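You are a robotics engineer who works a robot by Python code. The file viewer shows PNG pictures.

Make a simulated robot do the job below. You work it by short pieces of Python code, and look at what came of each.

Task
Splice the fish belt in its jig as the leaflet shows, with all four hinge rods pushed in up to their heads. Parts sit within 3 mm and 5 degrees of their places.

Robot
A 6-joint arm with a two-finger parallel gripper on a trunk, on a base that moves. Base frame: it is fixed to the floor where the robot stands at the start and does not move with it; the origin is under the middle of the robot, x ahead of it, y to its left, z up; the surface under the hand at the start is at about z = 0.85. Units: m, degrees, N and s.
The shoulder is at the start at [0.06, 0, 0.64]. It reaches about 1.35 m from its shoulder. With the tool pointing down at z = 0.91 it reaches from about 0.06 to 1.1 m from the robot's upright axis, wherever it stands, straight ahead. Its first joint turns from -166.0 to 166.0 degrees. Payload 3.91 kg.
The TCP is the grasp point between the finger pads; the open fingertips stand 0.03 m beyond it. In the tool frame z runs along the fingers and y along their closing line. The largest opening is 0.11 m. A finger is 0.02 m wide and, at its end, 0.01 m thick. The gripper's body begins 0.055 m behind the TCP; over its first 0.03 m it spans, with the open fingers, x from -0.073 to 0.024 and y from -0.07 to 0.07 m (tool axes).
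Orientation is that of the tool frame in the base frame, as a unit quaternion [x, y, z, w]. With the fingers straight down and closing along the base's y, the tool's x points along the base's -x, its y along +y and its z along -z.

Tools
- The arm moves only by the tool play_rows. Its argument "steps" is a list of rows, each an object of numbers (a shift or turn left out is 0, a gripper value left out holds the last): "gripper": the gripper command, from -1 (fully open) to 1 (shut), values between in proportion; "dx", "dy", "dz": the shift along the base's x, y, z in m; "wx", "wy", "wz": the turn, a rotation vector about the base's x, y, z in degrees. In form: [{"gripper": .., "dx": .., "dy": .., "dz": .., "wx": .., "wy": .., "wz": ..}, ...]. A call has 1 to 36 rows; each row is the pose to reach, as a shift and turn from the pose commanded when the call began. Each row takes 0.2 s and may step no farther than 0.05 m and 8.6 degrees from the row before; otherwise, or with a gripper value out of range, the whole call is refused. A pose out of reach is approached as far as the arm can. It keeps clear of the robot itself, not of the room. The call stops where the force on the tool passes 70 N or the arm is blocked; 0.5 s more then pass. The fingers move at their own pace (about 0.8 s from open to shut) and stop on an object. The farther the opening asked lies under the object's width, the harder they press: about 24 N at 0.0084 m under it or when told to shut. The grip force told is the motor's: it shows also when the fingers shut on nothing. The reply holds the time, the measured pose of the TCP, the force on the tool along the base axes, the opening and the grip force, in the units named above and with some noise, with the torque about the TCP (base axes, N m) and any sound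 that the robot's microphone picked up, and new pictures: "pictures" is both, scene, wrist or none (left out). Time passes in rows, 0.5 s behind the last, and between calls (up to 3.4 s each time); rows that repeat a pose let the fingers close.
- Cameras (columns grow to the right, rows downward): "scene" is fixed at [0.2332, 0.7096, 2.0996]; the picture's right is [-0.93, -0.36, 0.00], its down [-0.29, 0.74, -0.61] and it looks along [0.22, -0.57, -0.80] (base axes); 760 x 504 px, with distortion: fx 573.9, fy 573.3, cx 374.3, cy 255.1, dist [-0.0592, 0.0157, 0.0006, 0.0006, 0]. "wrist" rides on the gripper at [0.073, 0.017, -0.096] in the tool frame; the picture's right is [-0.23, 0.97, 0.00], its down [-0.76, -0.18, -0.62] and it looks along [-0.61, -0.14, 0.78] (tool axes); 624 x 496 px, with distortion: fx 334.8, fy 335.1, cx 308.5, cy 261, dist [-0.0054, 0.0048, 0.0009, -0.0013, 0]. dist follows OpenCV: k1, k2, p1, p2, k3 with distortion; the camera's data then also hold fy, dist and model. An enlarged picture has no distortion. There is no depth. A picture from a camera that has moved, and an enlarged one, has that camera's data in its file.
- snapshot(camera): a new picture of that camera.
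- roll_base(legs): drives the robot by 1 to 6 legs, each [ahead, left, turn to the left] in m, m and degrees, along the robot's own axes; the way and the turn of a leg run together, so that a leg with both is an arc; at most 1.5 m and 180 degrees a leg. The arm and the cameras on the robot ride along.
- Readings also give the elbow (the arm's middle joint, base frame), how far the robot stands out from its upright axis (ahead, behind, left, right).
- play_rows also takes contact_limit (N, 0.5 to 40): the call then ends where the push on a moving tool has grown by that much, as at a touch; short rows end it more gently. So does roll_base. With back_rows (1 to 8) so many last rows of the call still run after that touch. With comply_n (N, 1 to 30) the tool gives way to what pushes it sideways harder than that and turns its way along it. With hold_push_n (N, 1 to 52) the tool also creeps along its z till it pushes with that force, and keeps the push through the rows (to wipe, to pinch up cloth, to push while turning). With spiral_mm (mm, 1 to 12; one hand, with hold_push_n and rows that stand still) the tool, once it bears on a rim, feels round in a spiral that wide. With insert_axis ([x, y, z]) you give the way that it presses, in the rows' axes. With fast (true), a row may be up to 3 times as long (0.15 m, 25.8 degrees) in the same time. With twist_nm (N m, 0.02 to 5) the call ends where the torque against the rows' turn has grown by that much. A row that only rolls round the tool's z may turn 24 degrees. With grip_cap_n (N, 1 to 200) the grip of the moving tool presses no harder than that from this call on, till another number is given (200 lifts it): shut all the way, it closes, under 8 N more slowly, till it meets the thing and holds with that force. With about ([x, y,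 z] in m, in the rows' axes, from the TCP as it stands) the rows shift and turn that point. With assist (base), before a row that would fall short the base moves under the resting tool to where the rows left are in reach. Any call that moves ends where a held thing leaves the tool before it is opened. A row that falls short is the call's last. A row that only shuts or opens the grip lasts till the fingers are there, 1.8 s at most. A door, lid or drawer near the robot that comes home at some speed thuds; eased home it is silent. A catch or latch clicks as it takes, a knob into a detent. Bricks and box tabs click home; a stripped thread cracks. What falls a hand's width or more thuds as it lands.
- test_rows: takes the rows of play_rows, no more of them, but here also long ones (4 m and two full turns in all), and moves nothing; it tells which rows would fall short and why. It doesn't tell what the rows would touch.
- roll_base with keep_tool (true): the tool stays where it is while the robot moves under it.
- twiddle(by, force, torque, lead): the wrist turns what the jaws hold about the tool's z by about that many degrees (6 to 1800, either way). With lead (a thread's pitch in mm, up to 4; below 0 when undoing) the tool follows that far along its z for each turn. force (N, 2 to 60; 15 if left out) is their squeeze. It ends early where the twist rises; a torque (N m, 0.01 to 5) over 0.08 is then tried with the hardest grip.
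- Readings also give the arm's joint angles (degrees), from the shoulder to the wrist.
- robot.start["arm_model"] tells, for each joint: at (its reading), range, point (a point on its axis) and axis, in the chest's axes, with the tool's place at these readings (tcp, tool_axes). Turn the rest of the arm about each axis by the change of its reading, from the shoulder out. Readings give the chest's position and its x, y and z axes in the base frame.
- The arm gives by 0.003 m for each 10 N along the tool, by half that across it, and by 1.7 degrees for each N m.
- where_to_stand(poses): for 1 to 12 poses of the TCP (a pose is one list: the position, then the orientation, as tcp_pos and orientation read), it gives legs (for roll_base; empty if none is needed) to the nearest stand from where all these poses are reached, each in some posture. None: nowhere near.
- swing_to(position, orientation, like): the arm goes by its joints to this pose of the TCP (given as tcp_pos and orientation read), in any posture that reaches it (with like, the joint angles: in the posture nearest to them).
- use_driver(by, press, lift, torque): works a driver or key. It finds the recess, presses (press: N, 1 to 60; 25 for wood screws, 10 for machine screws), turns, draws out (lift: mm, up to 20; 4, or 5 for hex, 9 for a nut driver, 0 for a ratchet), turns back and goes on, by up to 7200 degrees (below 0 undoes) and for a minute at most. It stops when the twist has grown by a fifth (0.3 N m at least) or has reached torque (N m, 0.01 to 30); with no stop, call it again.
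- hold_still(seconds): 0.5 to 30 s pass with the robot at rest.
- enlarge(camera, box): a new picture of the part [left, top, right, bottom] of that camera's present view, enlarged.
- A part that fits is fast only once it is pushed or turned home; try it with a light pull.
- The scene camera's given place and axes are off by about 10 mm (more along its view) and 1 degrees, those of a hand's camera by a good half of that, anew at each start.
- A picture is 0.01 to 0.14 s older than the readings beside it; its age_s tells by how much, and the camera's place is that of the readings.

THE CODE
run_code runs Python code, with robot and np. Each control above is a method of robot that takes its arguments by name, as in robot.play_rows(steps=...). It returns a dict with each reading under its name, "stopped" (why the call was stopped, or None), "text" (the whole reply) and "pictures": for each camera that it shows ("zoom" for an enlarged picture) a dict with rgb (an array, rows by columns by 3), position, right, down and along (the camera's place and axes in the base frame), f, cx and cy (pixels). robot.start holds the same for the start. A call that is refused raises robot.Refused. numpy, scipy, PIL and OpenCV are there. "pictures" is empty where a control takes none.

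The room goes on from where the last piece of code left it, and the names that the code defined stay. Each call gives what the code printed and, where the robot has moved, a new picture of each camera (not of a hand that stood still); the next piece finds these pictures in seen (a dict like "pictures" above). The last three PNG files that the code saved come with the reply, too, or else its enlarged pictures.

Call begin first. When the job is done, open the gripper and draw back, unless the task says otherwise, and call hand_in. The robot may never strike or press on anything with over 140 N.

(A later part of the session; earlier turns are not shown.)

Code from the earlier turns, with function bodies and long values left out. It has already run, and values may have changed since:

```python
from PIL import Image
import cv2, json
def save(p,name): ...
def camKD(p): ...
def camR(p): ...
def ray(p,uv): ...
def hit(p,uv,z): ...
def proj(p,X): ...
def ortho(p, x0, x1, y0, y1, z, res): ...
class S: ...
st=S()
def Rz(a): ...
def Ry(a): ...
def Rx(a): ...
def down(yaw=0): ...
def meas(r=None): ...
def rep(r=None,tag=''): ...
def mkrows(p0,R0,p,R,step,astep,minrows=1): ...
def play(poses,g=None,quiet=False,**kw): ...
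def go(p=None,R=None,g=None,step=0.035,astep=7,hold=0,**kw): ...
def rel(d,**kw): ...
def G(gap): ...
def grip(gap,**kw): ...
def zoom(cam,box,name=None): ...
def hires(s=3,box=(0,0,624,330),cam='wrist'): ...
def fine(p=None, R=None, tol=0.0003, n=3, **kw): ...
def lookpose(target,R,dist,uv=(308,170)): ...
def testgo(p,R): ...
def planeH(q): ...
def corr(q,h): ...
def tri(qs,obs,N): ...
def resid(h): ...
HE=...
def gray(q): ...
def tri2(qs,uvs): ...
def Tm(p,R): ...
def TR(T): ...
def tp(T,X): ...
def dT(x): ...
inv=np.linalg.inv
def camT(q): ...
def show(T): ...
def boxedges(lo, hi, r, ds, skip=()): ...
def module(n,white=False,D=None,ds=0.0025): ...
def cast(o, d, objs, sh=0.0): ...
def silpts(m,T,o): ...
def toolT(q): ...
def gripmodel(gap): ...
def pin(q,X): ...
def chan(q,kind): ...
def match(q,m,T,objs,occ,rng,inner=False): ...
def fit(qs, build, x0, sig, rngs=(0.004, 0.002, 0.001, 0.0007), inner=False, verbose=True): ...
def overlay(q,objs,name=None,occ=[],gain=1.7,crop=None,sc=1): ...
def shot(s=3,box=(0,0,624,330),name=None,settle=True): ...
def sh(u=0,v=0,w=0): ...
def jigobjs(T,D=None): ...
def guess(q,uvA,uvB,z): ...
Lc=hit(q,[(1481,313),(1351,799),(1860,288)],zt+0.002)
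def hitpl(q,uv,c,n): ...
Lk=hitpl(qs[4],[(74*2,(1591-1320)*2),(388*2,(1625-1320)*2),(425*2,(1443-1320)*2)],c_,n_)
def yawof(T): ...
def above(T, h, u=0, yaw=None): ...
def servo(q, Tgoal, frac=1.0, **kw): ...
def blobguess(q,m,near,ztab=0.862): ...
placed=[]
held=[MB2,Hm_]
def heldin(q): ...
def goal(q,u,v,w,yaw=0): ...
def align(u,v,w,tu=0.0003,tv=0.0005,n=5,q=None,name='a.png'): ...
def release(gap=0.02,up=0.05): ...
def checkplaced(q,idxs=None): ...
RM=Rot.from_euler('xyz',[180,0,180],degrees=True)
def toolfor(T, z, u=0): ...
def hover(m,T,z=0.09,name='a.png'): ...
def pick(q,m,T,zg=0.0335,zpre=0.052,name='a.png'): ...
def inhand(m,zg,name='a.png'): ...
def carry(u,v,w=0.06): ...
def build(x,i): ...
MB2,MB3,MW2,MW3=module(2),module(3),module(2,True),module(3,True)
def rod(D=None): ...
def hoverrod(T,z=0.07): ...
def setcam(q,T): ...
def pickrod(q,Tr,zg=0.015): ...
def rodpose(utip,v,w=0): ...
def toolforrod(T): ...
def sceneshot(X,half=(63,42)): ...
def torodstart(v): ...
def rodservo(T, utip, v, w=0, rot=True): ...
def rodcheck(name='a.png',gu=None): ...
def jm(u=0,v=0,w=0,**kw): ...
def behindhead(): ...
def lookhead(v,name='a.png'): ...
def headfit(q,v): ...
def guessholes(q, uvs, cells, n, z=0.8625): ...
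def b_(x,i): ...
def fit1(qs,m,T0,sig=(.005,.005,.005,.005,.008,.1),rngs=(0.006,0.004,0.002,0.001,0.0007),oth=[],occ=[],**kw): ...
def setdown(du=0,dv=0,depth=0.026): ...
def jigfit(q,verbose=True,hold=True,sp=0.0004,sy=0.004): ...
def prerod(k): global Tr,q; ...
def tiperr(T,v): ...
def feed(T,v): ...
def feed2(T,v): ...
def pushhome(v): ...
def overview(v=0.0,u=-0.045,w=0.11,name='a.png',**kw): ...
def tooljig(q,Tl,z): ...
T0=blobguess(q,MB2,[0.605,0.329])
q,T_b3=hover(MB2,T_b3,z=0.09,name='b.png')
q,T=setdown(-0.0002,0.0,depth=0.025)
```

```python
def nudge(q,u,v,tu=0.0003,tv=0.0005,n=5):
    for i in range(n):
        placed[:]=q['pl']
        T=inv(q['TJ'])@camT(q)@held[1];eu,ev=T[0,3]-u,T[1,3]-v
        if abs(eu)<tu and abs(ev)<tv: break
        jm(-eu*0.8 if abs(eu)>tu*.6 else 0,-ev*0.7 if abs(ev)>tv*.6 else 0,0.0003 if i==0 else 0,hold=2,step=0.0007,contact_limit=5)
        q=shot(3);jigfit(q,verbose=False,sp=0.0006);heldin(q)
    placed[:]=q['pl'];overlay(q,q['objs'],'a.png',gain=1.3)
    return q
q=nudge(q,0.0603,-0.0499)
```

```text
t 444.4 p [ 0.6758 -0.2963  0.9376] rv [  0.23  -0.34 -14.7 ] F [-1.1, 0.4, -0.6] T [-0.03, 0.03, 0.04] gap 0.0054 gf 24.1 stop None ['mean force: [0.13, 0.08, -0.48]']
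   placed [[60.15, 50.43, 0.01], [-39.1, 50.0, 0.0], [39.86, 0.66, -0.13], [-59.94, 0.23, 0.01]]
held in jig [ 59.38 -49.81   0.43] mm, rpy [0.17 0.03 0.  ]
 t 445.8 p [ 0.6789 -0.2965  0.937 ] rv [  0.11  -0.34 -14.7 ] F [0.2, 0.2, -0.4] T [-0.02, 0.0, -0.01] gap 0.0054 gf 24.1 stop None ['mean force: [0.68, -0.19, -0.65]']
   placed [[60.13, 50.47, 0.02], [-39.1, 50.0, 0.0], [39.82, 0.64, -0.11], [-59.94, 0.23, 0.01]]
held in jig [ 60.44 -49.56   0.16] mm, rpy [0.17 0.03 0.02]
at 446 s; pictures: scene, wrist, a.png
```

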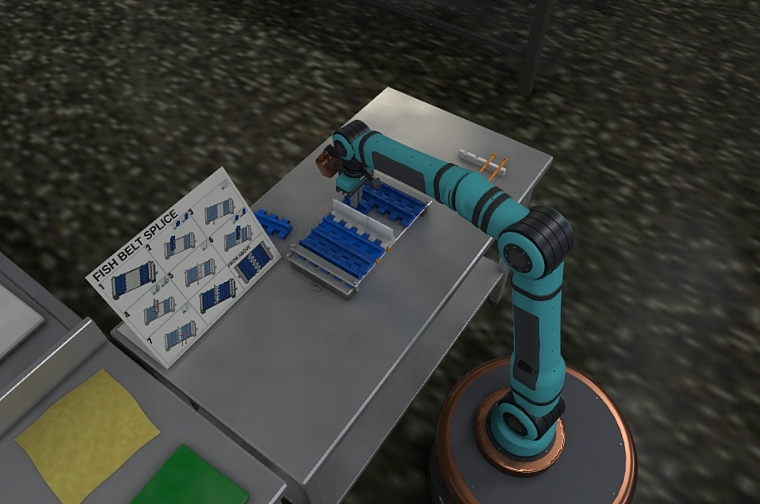

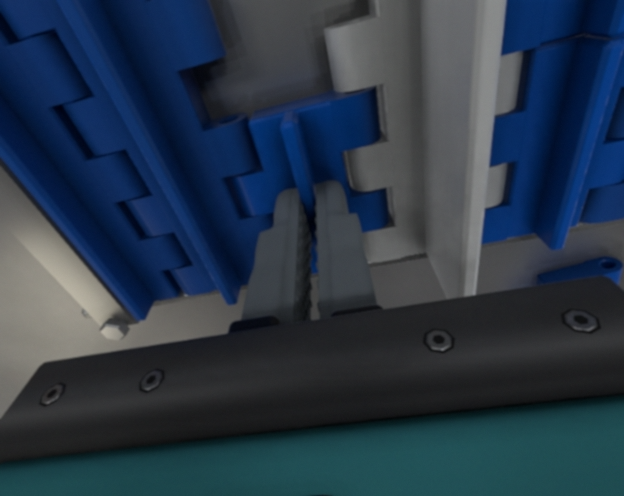

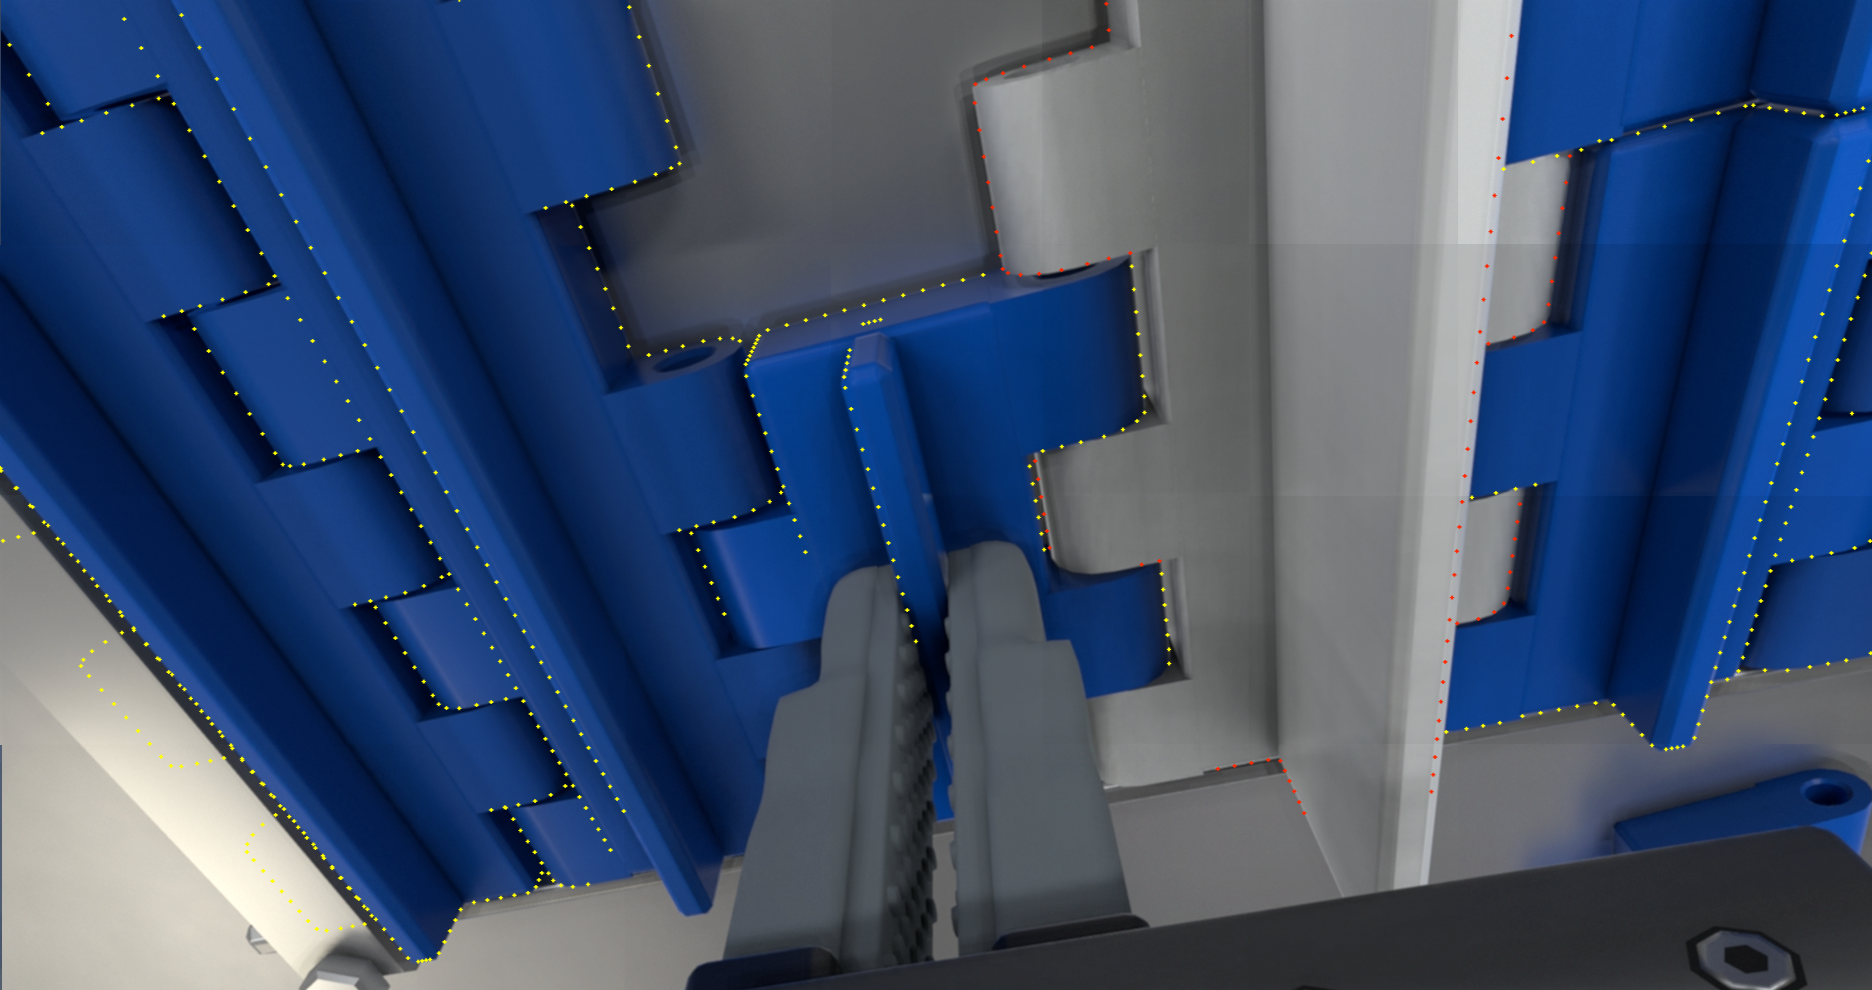

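```python
Tp=inv(q['TJ'])@camT(q)@held[1]
release(gap=0.018,up=0.085)
placed.append((MB2,sh(Tp[0,3],Tp[1,3],0)))
q=overview(-0.04,-0.01,0.13,name='b.png');placed[:]=q['pl']
play([(st.p,st.R)]*4,g=G(0.02),quiet=True)
qw=corr(robot.snapshot(camera='wrist')['pictures']['wrist'],HE)
Tt=toolT(qw)
o,d=ray(qw,[(42,362),(610,277)]);o=tp(inv(Tt),o);d=d@Tt[:3,:3]
print(o+d*((-0.055-o[2])/d[:,2:3]),o+d*((0.024-o[0])/d[:,0:1]))
qs=sceneshot(Tt[:3,3]+[0.02,0,0.1],half=(80,53))
im=np.clip(qs['rgb']*1.5,0,255).astype(np.uint8).copy();im=cv2.resize(im,None,fx=2,fy=2)
for yy,col in((0.07,(255,0,0)),(0.06,(255,255,0))):
    for z_ in(-0.055,-0.085):
        P_=pin(qs,tp(Tt,[[0.024,yy,z_],[-0.03,yy,z_]]))*2;cv2.line(im,tuple(P_[0].astype(int)),tuple(P_[1].astype(int)),col,1)
Image.fromarray(im).save('a.png')
```

```text
t 450.1 p [ 0.6779 -0.2983  1.0232] rv [  0.23  -0.34 -14.7 ] F [-0.1, 0.2, 0.4] T [0.03, 0.01, 0.02] gap 0.018 gf 0.1 stop None []
fit n 336 med px 0.29 inl 0.91
jig [ 633.82 -233.42  902.97] mm, rpy [ -0.35   0.59 -14.61] sd [0.06 0.05 0.15] [0.06 0.05 0.03]
   placed [[60.01, 50.42, -0.02], [-39.1, 50.0, 0.0], [39.91, 0.63, -0.11], [-59.93, 0.18, 0.03], [60.55, -49.71, -0.03]]
[[ 0.0151 -0.0628 -0.055 ]
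 [ 0.0147  0.0627 -0.055 ]] [[ 0.024  -0.0495 -0.0631]
 [ 0.024   0.0547 -0.0634]]
at 454 s; pictures: scene, wrist, b.png, a.png
```

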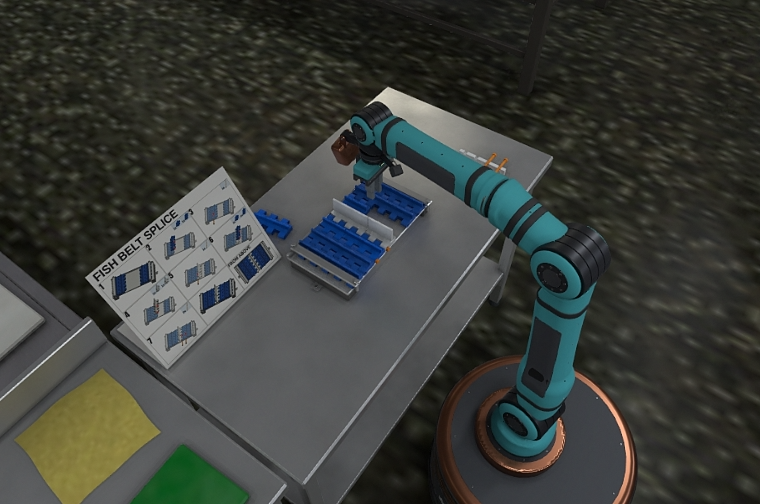

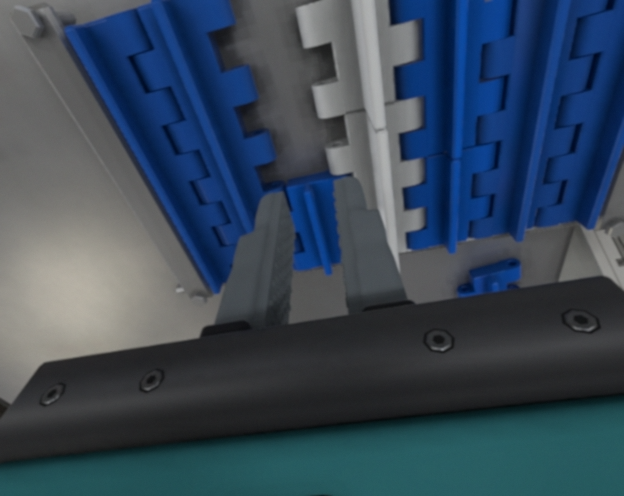

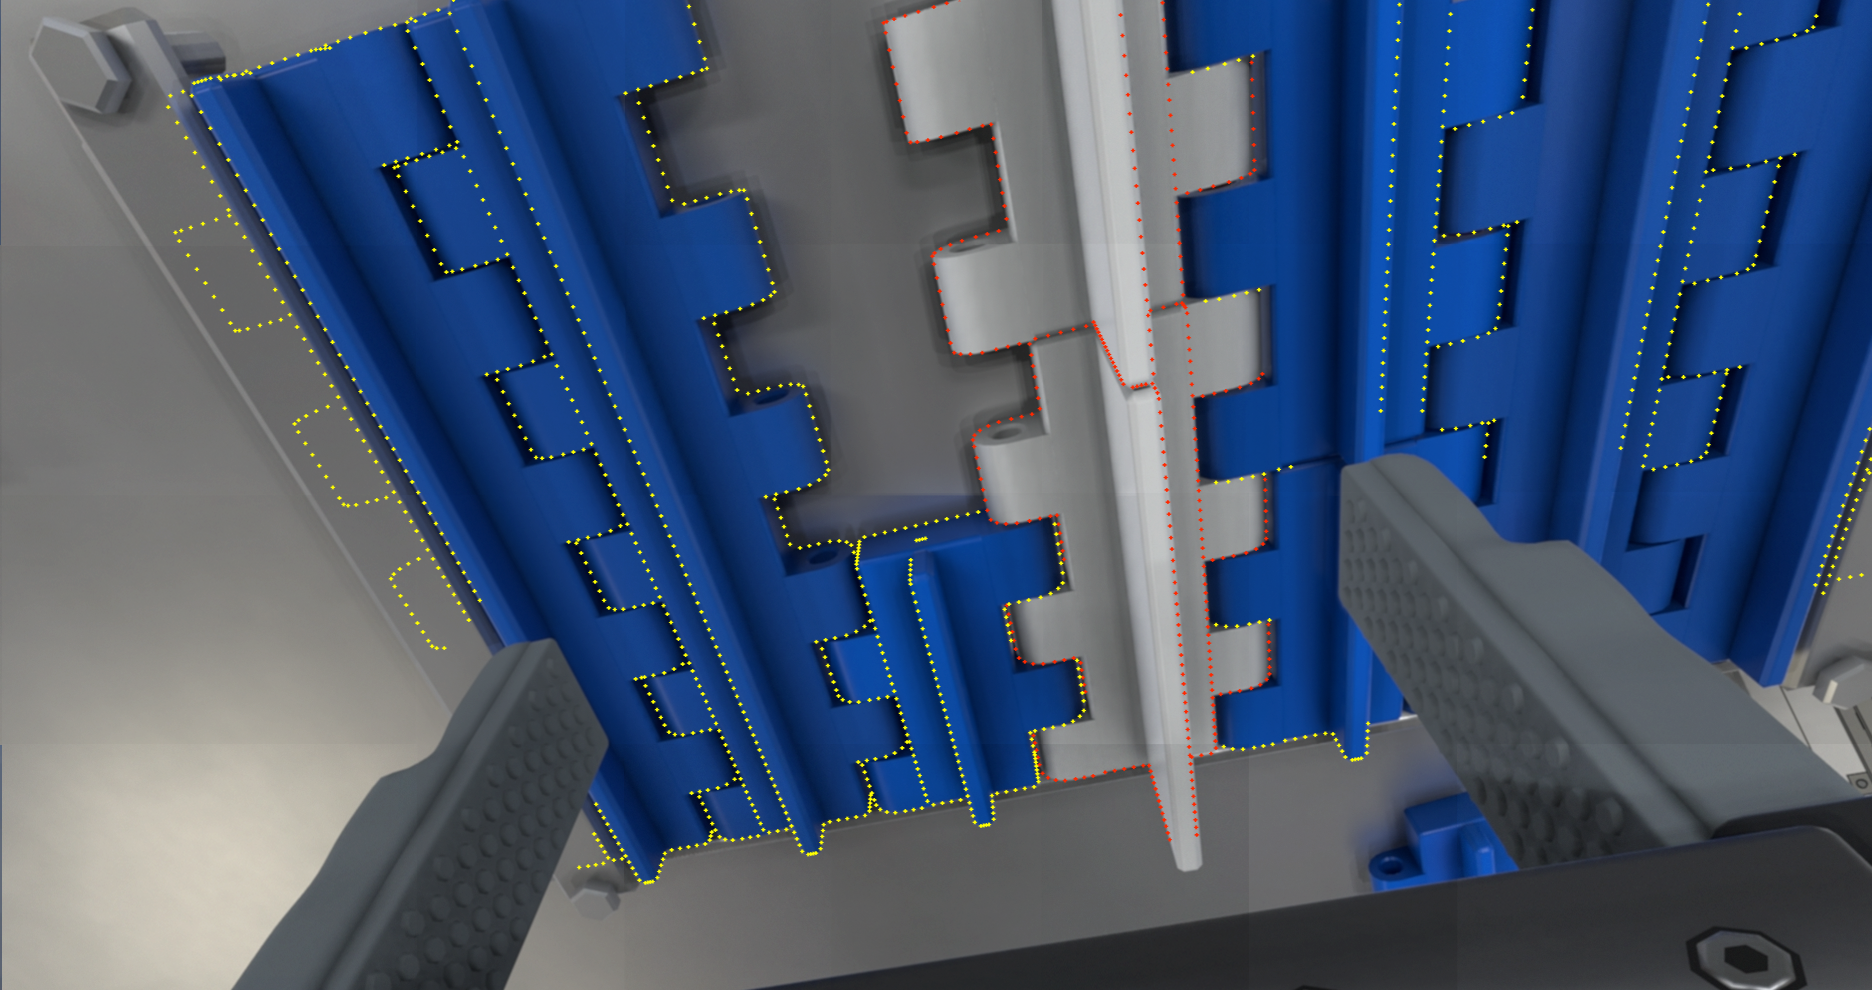

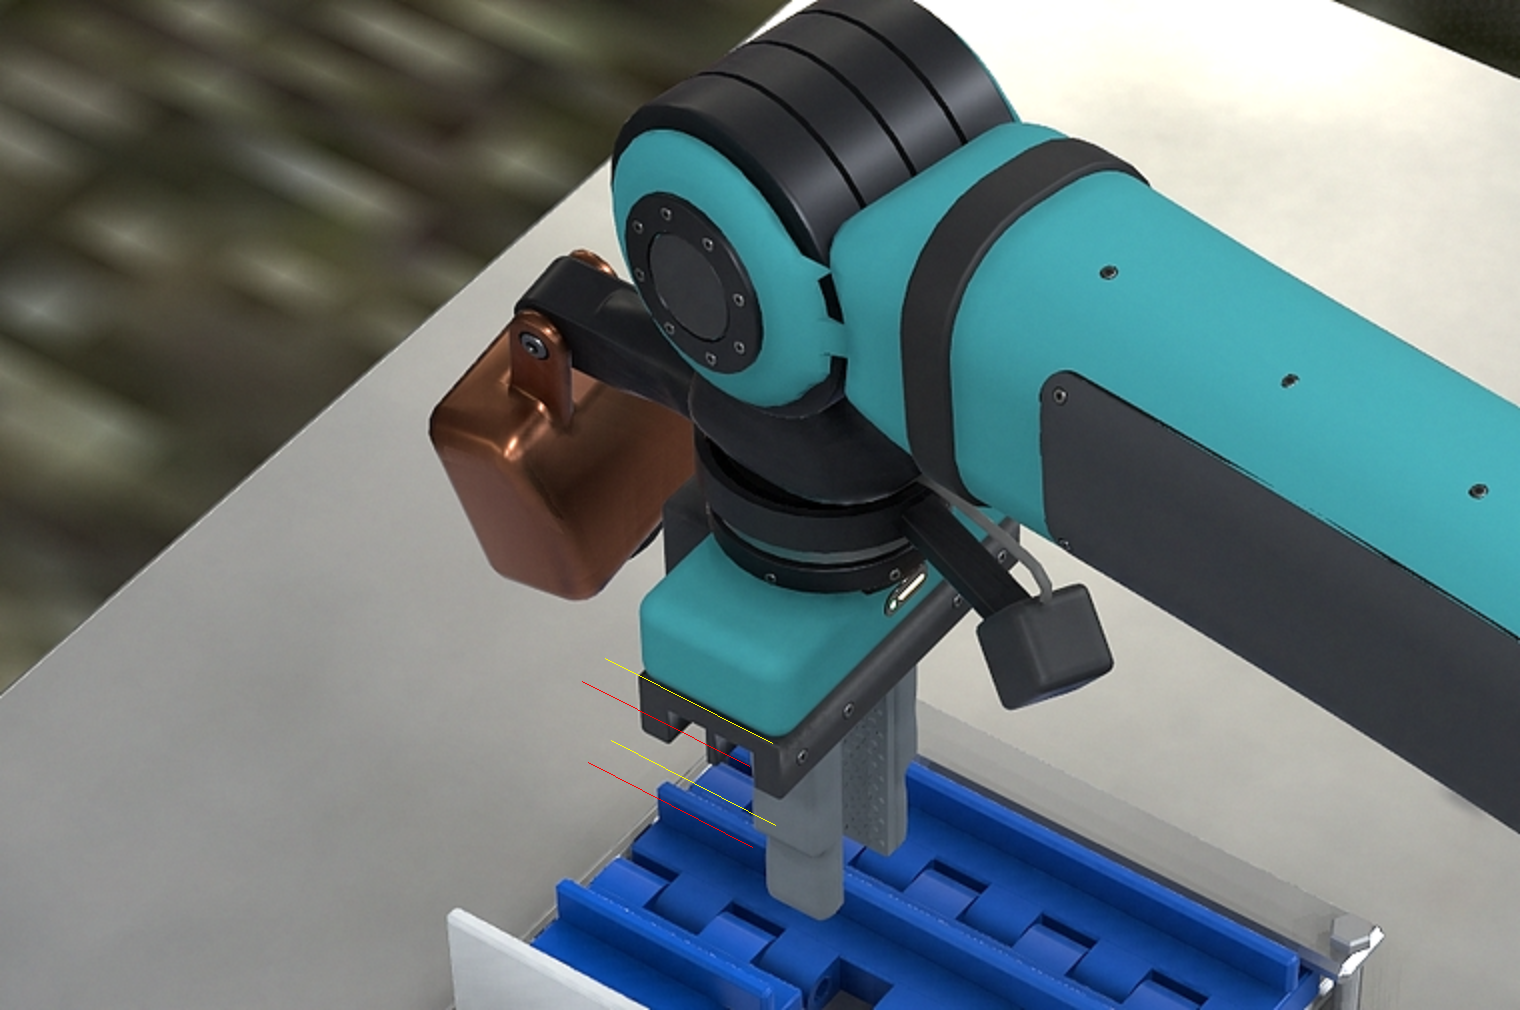

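```python
T_b4=Tm([0.8942,-0.1818,0.8625],Rz(-6.0))
UG=-0.025
def tb4(v,z): return toolfor(T_b4@sh(UG,v,0),z)
go([st.p[0],st.p[1],1.04],quiet=True)
Tg=tb4(-0.06,0.066)
go([Tg[0,3],Tg[1,3],1.04],TR(Tg),g=G(0.022),step=0.025,quiet=True)
r=go(Tg[:3,3],step=0.008,hold=2,contact_limit=4)
q=shot(3)
T_b4=fit1([q],MB3,T_b4);print('module in tool',show(inv(toolT(q))@T_b4))
im=overlay(q,[(MB3,T_b4)],gain=1.3)
edge=np.array([Lc[0],Lk[0]]);pts=edge[0]+np.linspace(0,1,30)[:,None]*(edge[1]-edge[0])
for u in pin(q,pts):
    if abs(u).max()<1e4: cv2.circle(im,(int(u[0]),int(u[1])),4,(0,255,0),-1)
Image.fromarray(im).save('a.png')
save(sceneshot([0.87,-0.2,1.0],half=(90,60)),'b.png')
```

```text
t 462.5 p [ 0.862  -0.2393  0.9289] rv [ 0.    0.23 -6.19] F [-0.5, 0.0, -0.1] T [0.0, 0.01, -0.01] gap 0.0218 gf 0.1 stop None ['mean force: [0.39, -0.35, 0.03]']
fit n 118 med px 0.23 inl 0.97
[ 895.14 -182.5   862.66] mm, rpy [-0.06  0.51 -6.08] sd [0.05 0.05 0.13] [0.15 0.1  0.05]
module in tool [-27.01  61.75  65.52] mm, rpy [-179.9    -0.06  179.85]
at 463 s; pictures: scene, wrist, a.png, b.png
```

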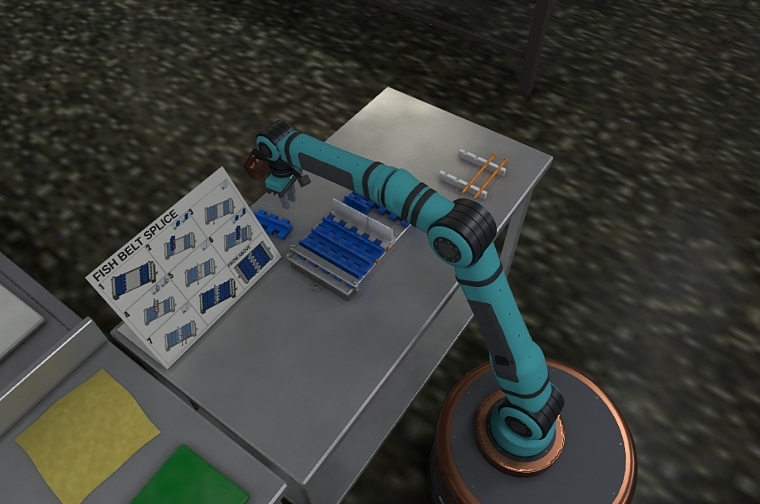

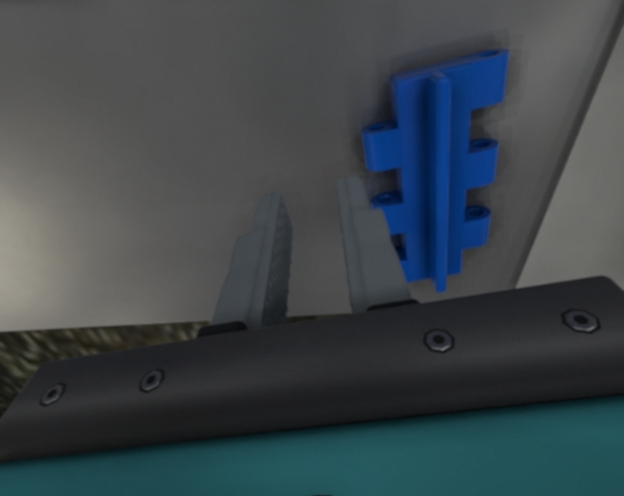

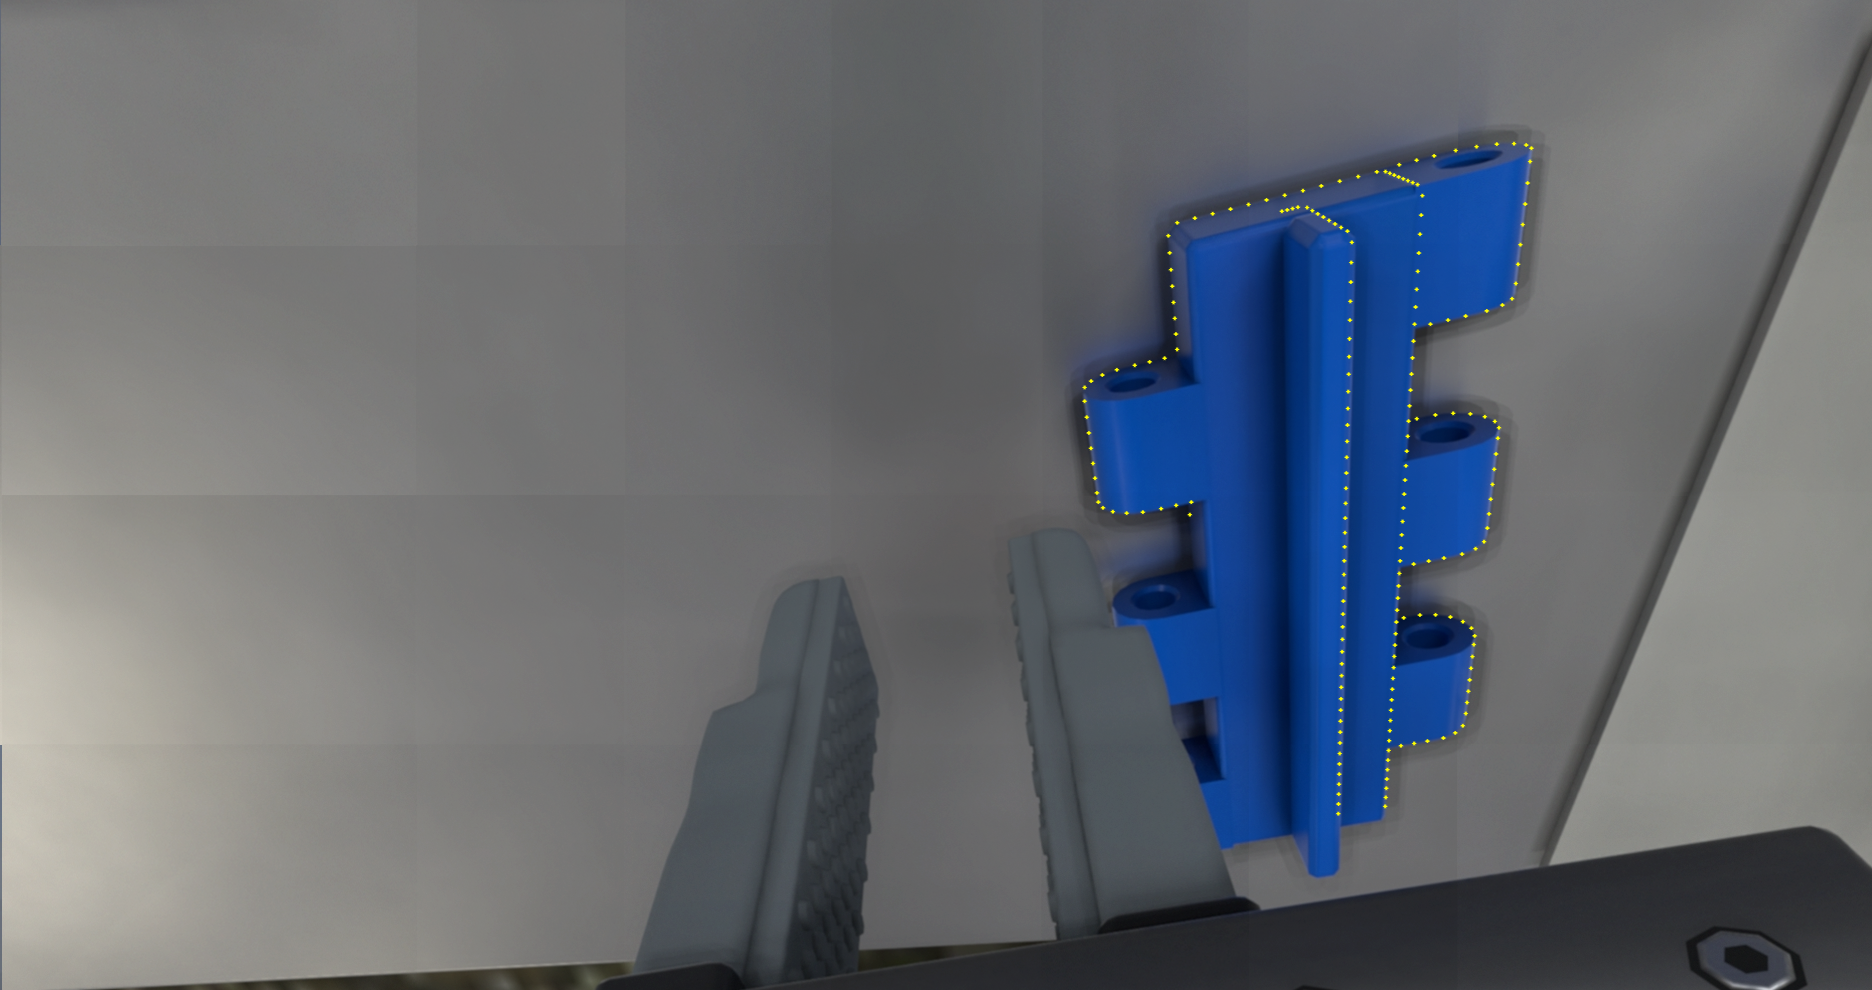

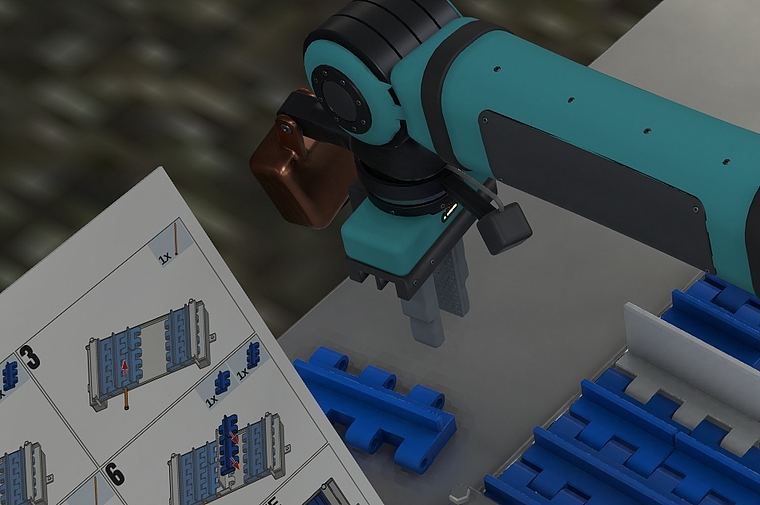

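```python
r=servo(q,tb4(0,0.056),step=0.003,contact_limit=3)
q=shot(3)
T_b4=fit1([q],MB3,Tm(T_b4[:3,3],Rz(yawof(T_b4))),rngs=(0.003,0.002,0.001,0.0007));print('module in tool',show(inv(toolT(q))@T_b4))
overlay(q,[(MB3,T_b4)],'a.png',gain=1.3)
save(sceneshot([0.87,-0.16,1.0],half=(75,50)),'b.png')
```

```text
t 467.9 p [ 0.8687 -0.1797  0.9198] rv [-0.23 -0.34 -6.07] F [-0.4, 0.4, -0.5] T [0.01, 0.01, 0.01] gap 0.0218 gf 0.1 stop None ['mean force: [0.06, 0.68, 0.01]']
fit n 74 med px 0.2 inl 0.96
[ 895.86 -181.86  862.08] mm, rpy [-0.02  0.27 -6.08] sd [0.05 0.06 0.16] [0.17 0.16 0.07]
module in tool [-27.37   1.37  56.28] mm, rpy [-179.59   -0.46  179.82]
at 468 s; pictures: scene, wrist, a.png, b.png
```

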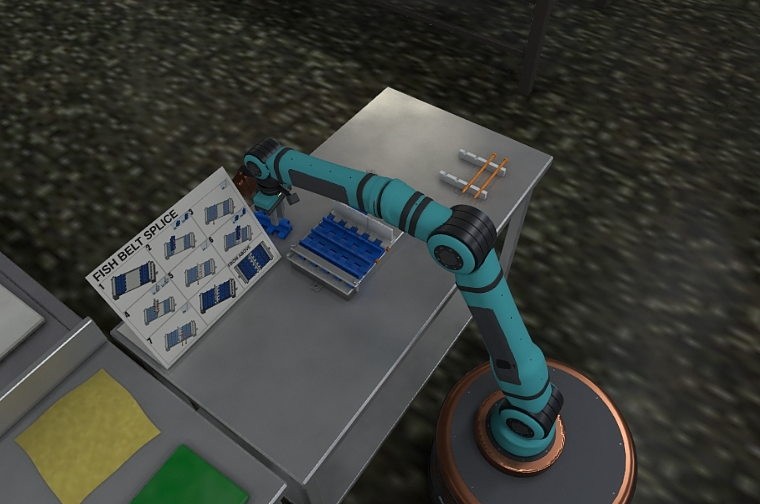

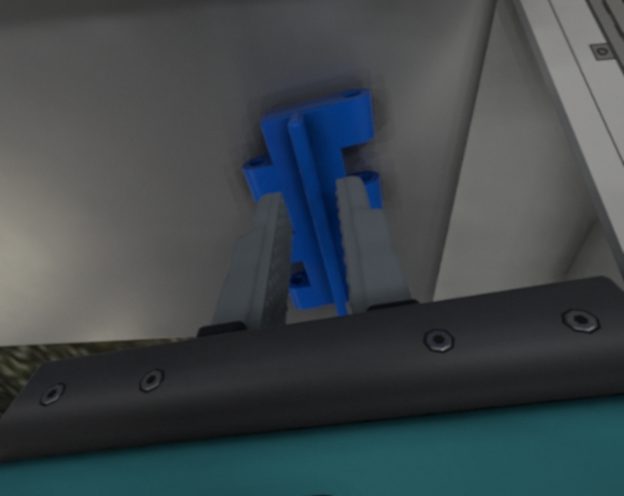

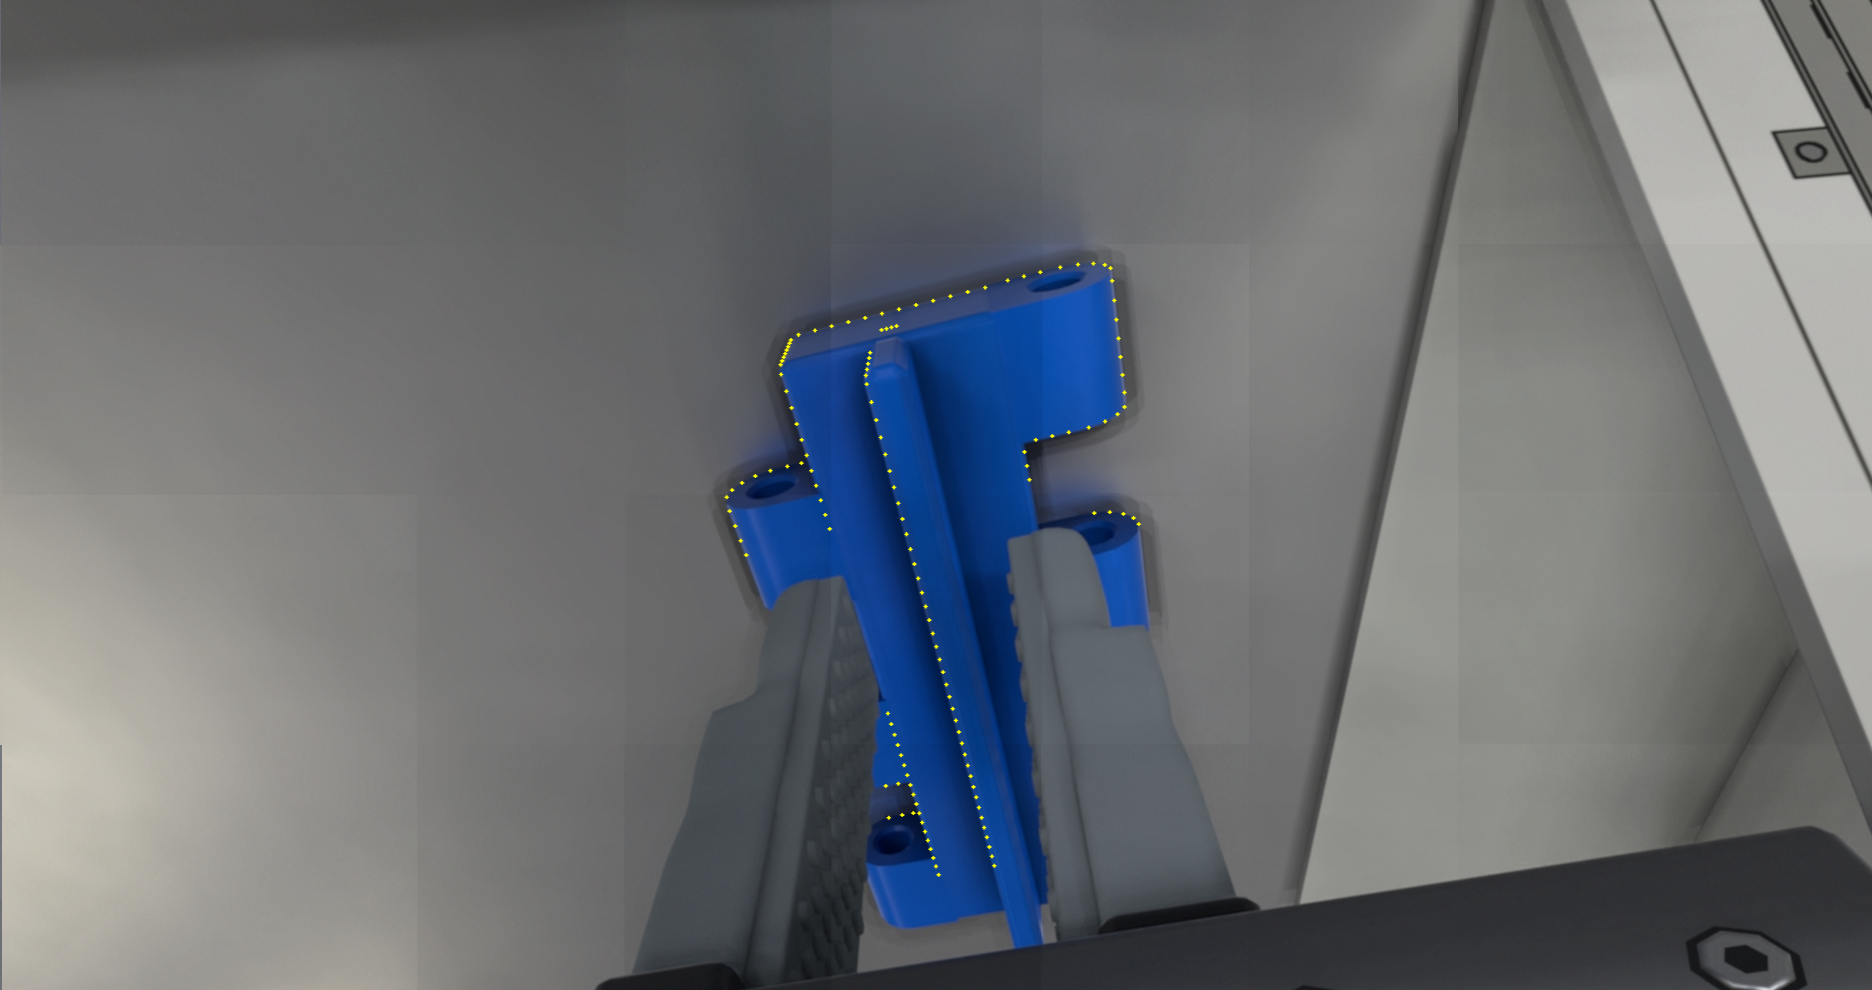

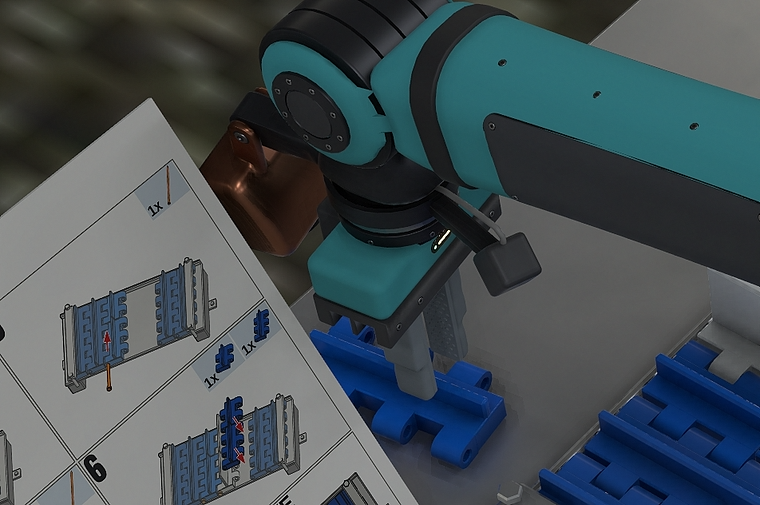

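```python
r=servo(q,tb4(0,0.034),step=0.003,contact_limit=3)
if r['stopped']: rel([0,0,0.0015],hold=1)
play([(st.p,st.R)]*2,g=1);assert st.r['finger_gap']>0.003
rel([0,0,0.012],step=0.004,quiet=True)
r=rel(Rz(-10).apply([0,-0.07,0]),step=0.005,contact_limit=4);assert not r['stopped']
rel([0,-0.02,0.06],step=0.012,hold=2)
q=shot(4,(210,0,410,320))
T0=toolT(q)@Tm([0,0.0015,0.034],RM)@sh(-UG)
Th=fit1([q],MB3,T0,sig=(.003,.002,.003,.006,.02,.006),rngs=(0.004,0.003,0.002,0.001,0.0005));print('module in tool',show(inv(toolT(q))@Th))
held[:]=[MB3,inv(camT(q))@Th];overlay(q,[(MB3,Th)],'a.png')
```

```text
t 470.6 p [ 0.8709 -0.1823  0.8965] rv [ 0.23  0.   -6.19] F [0.1, 0.2, 0.2] T [-0.03, -0.02, -0.01] gap 0.0218 gf 0.1 stop None ['mean force: [0.03, -0.58, -0.01]']
 t 471.3 p [ 0.8711 -0.1823  0.8968] rv [ 0.23  0.   -6.19] F [0.4, -0.5, 0.8] T [0.02, -0.01, 0.02] gap 0.0054 gf 24.0 stop None ['mean force: [0.16, -0.28, 0.39]']
 t 476.0 p [ 0.8594 -0.2497  0.9084] rv [ 0.46  0.   -6.19] F [-0.6, 0.3, -1.1] T [-0.01, 0.03, 0.04] gap 0.0054 gf 24.5 stop None []
 t 477.6 p [ 0.8618 -0.2704  0.9686] rv [ 0.46  0.11 -6.19] F [0.1, -0.3, -0.8] T [0.01, 0.02, -0.02] gap 0.0054 gf 23.5 stop None ['mean force: [0.34, -0.22, -0.99]']
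fit n 71 med px 0.13 inl 0.89
[ 884.08 -271.42  934.34] mm, rpy [-0.11  0.54 -5.98] sd [0.03 0.04 0.19] [0.15 0.22 0.05]
module in tool [-23.68   1.5   33.59] mm, rpy [179.8   -0.27 179.81]
at 478 s; pictures: scene, wrist, a.png
```

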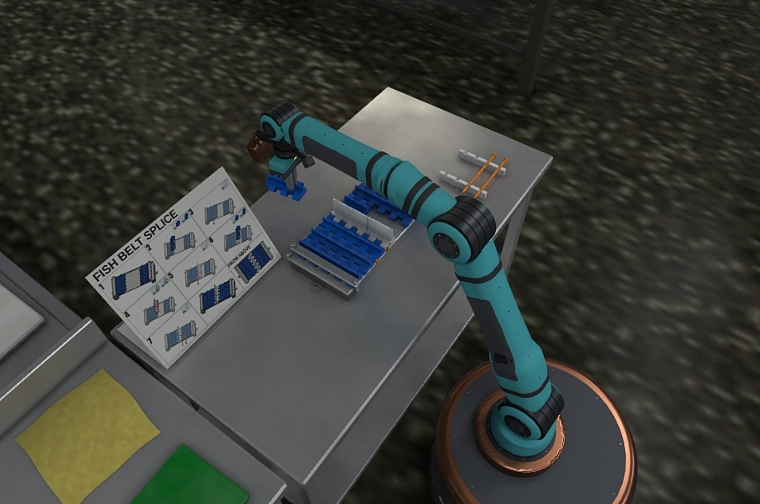

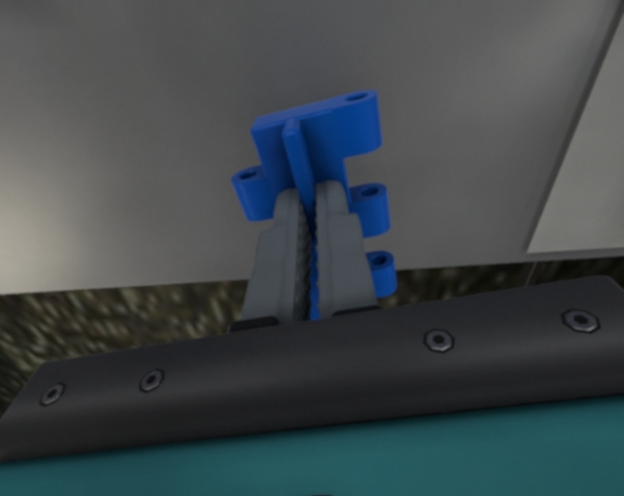

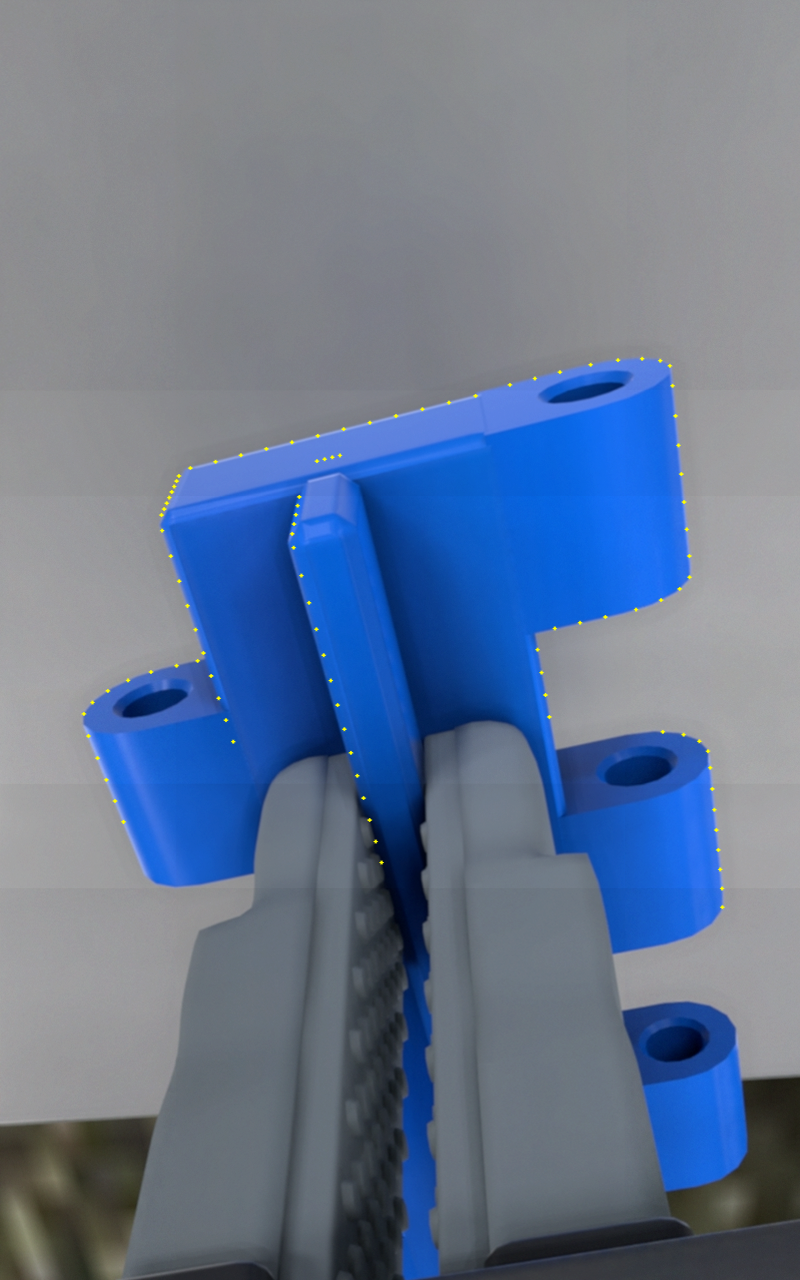

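```python
q=carry(-0.043,-0.05,w=0.07)
servo(q,goal(q,-0.0425,-0.0498,0.021),step=0.004,contact_limit=4)
q=align(-0.0399,-0.0499,0.0205,tu=0.0003,tv=0.0004,n=6)
```

```text
t 483.0 p [ 0.5552 -0.265   1.0072] rv [ -0.11   0.11 -15.29] F [-0.5, 0.5, -0.9] T [-0.02, 0.02, 0.0] gap 0.0054 gf 23.8 stop None ['mean force: [-0.19, -0.38, -0.7]']
fit n 97 med px 0.13 inl 0.95
jig [ 633.72 -231.06  900.91] mm, rpy [ -0.14   0.41 -14.58] sd [0.08 0.13 0.45] [0.07 0.08 0.02]
   placed [[60.01, 50.42, -0.02], [-39.31, 50.05, 0.01], [39.91, 0.63, -0.11], [-59.89, 0.47, 0.05], [60.55, -49.71, -0.03]]
held in jig [-44.6  -50.68  70.38] mm, rpy [-0.38  0.08 -0.47]
 t 486.7 p [ 0.557  -0.2649  0.957 ] rv [  0.11   0.   -14.82] F [0.5, 0.0, -0.7] T [0.03, 0.03, 0.02] gap 0.0054 gf 23.5 stop None ['mean force: [0.04, -0.09, -1.06]']
   placed [[60.01, 50.42, -0.02], [-39.18, 50.03, -0.01], [39.91, 0.63, -0.11], [-59.79, 0.16, 0.02], [60.55, -49.71, -0.03]]
held in jig [-42.68 -49.64  21.16] mm, rpy [-0.17  0.02 -0.06]
   placed [[60.01, 50.42, -0.02], [-39.19, 50.03, 0.01], [39.91, 0.63, -0.11], [-59.79, 0.07, 0.02], [60.55, -49.71, -0.03]]
held in jig [-40.41 -49.81  20.02] mm, rpy [-0.21  0.04 -0.06]
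   placed [[60.01, 50.42, -0.02], [-39.2, 50.03, 0.01], [39.91, 0.63, -0.11], [-59.8, 0.14, 0.02], [60.55, -49.71, -0.03]]
held in jig [-40.24 -49.75  19.73] mm, rpy [ 0.32  0.5  -0.03]
   placed [[60.01, 50.42, -0.02], [-39.19, 50.03, 0.01], [39.91, 0.63, -0.11], [-59.79, 0.14, 0.04], [60.55, -49.71, -0.03]]
held in jig [-39.08 -50.33  20.5 ] mm, rpy [ 0.31 -0.17 -0.02]
   placed [[60.01, 50.42, -0.02], [-39.18, 50.03, 0.01], [39.91, 0.63, -0.11], [-59.79, 0.12, 0.02], [60.55, -49.71, -0.03]]
held in jig [-39.94 -49.85  21.06] mm, rpy [-0.19 -0.41 -0.04]
at 492 s; pictures: scene, wrist, a.png
```

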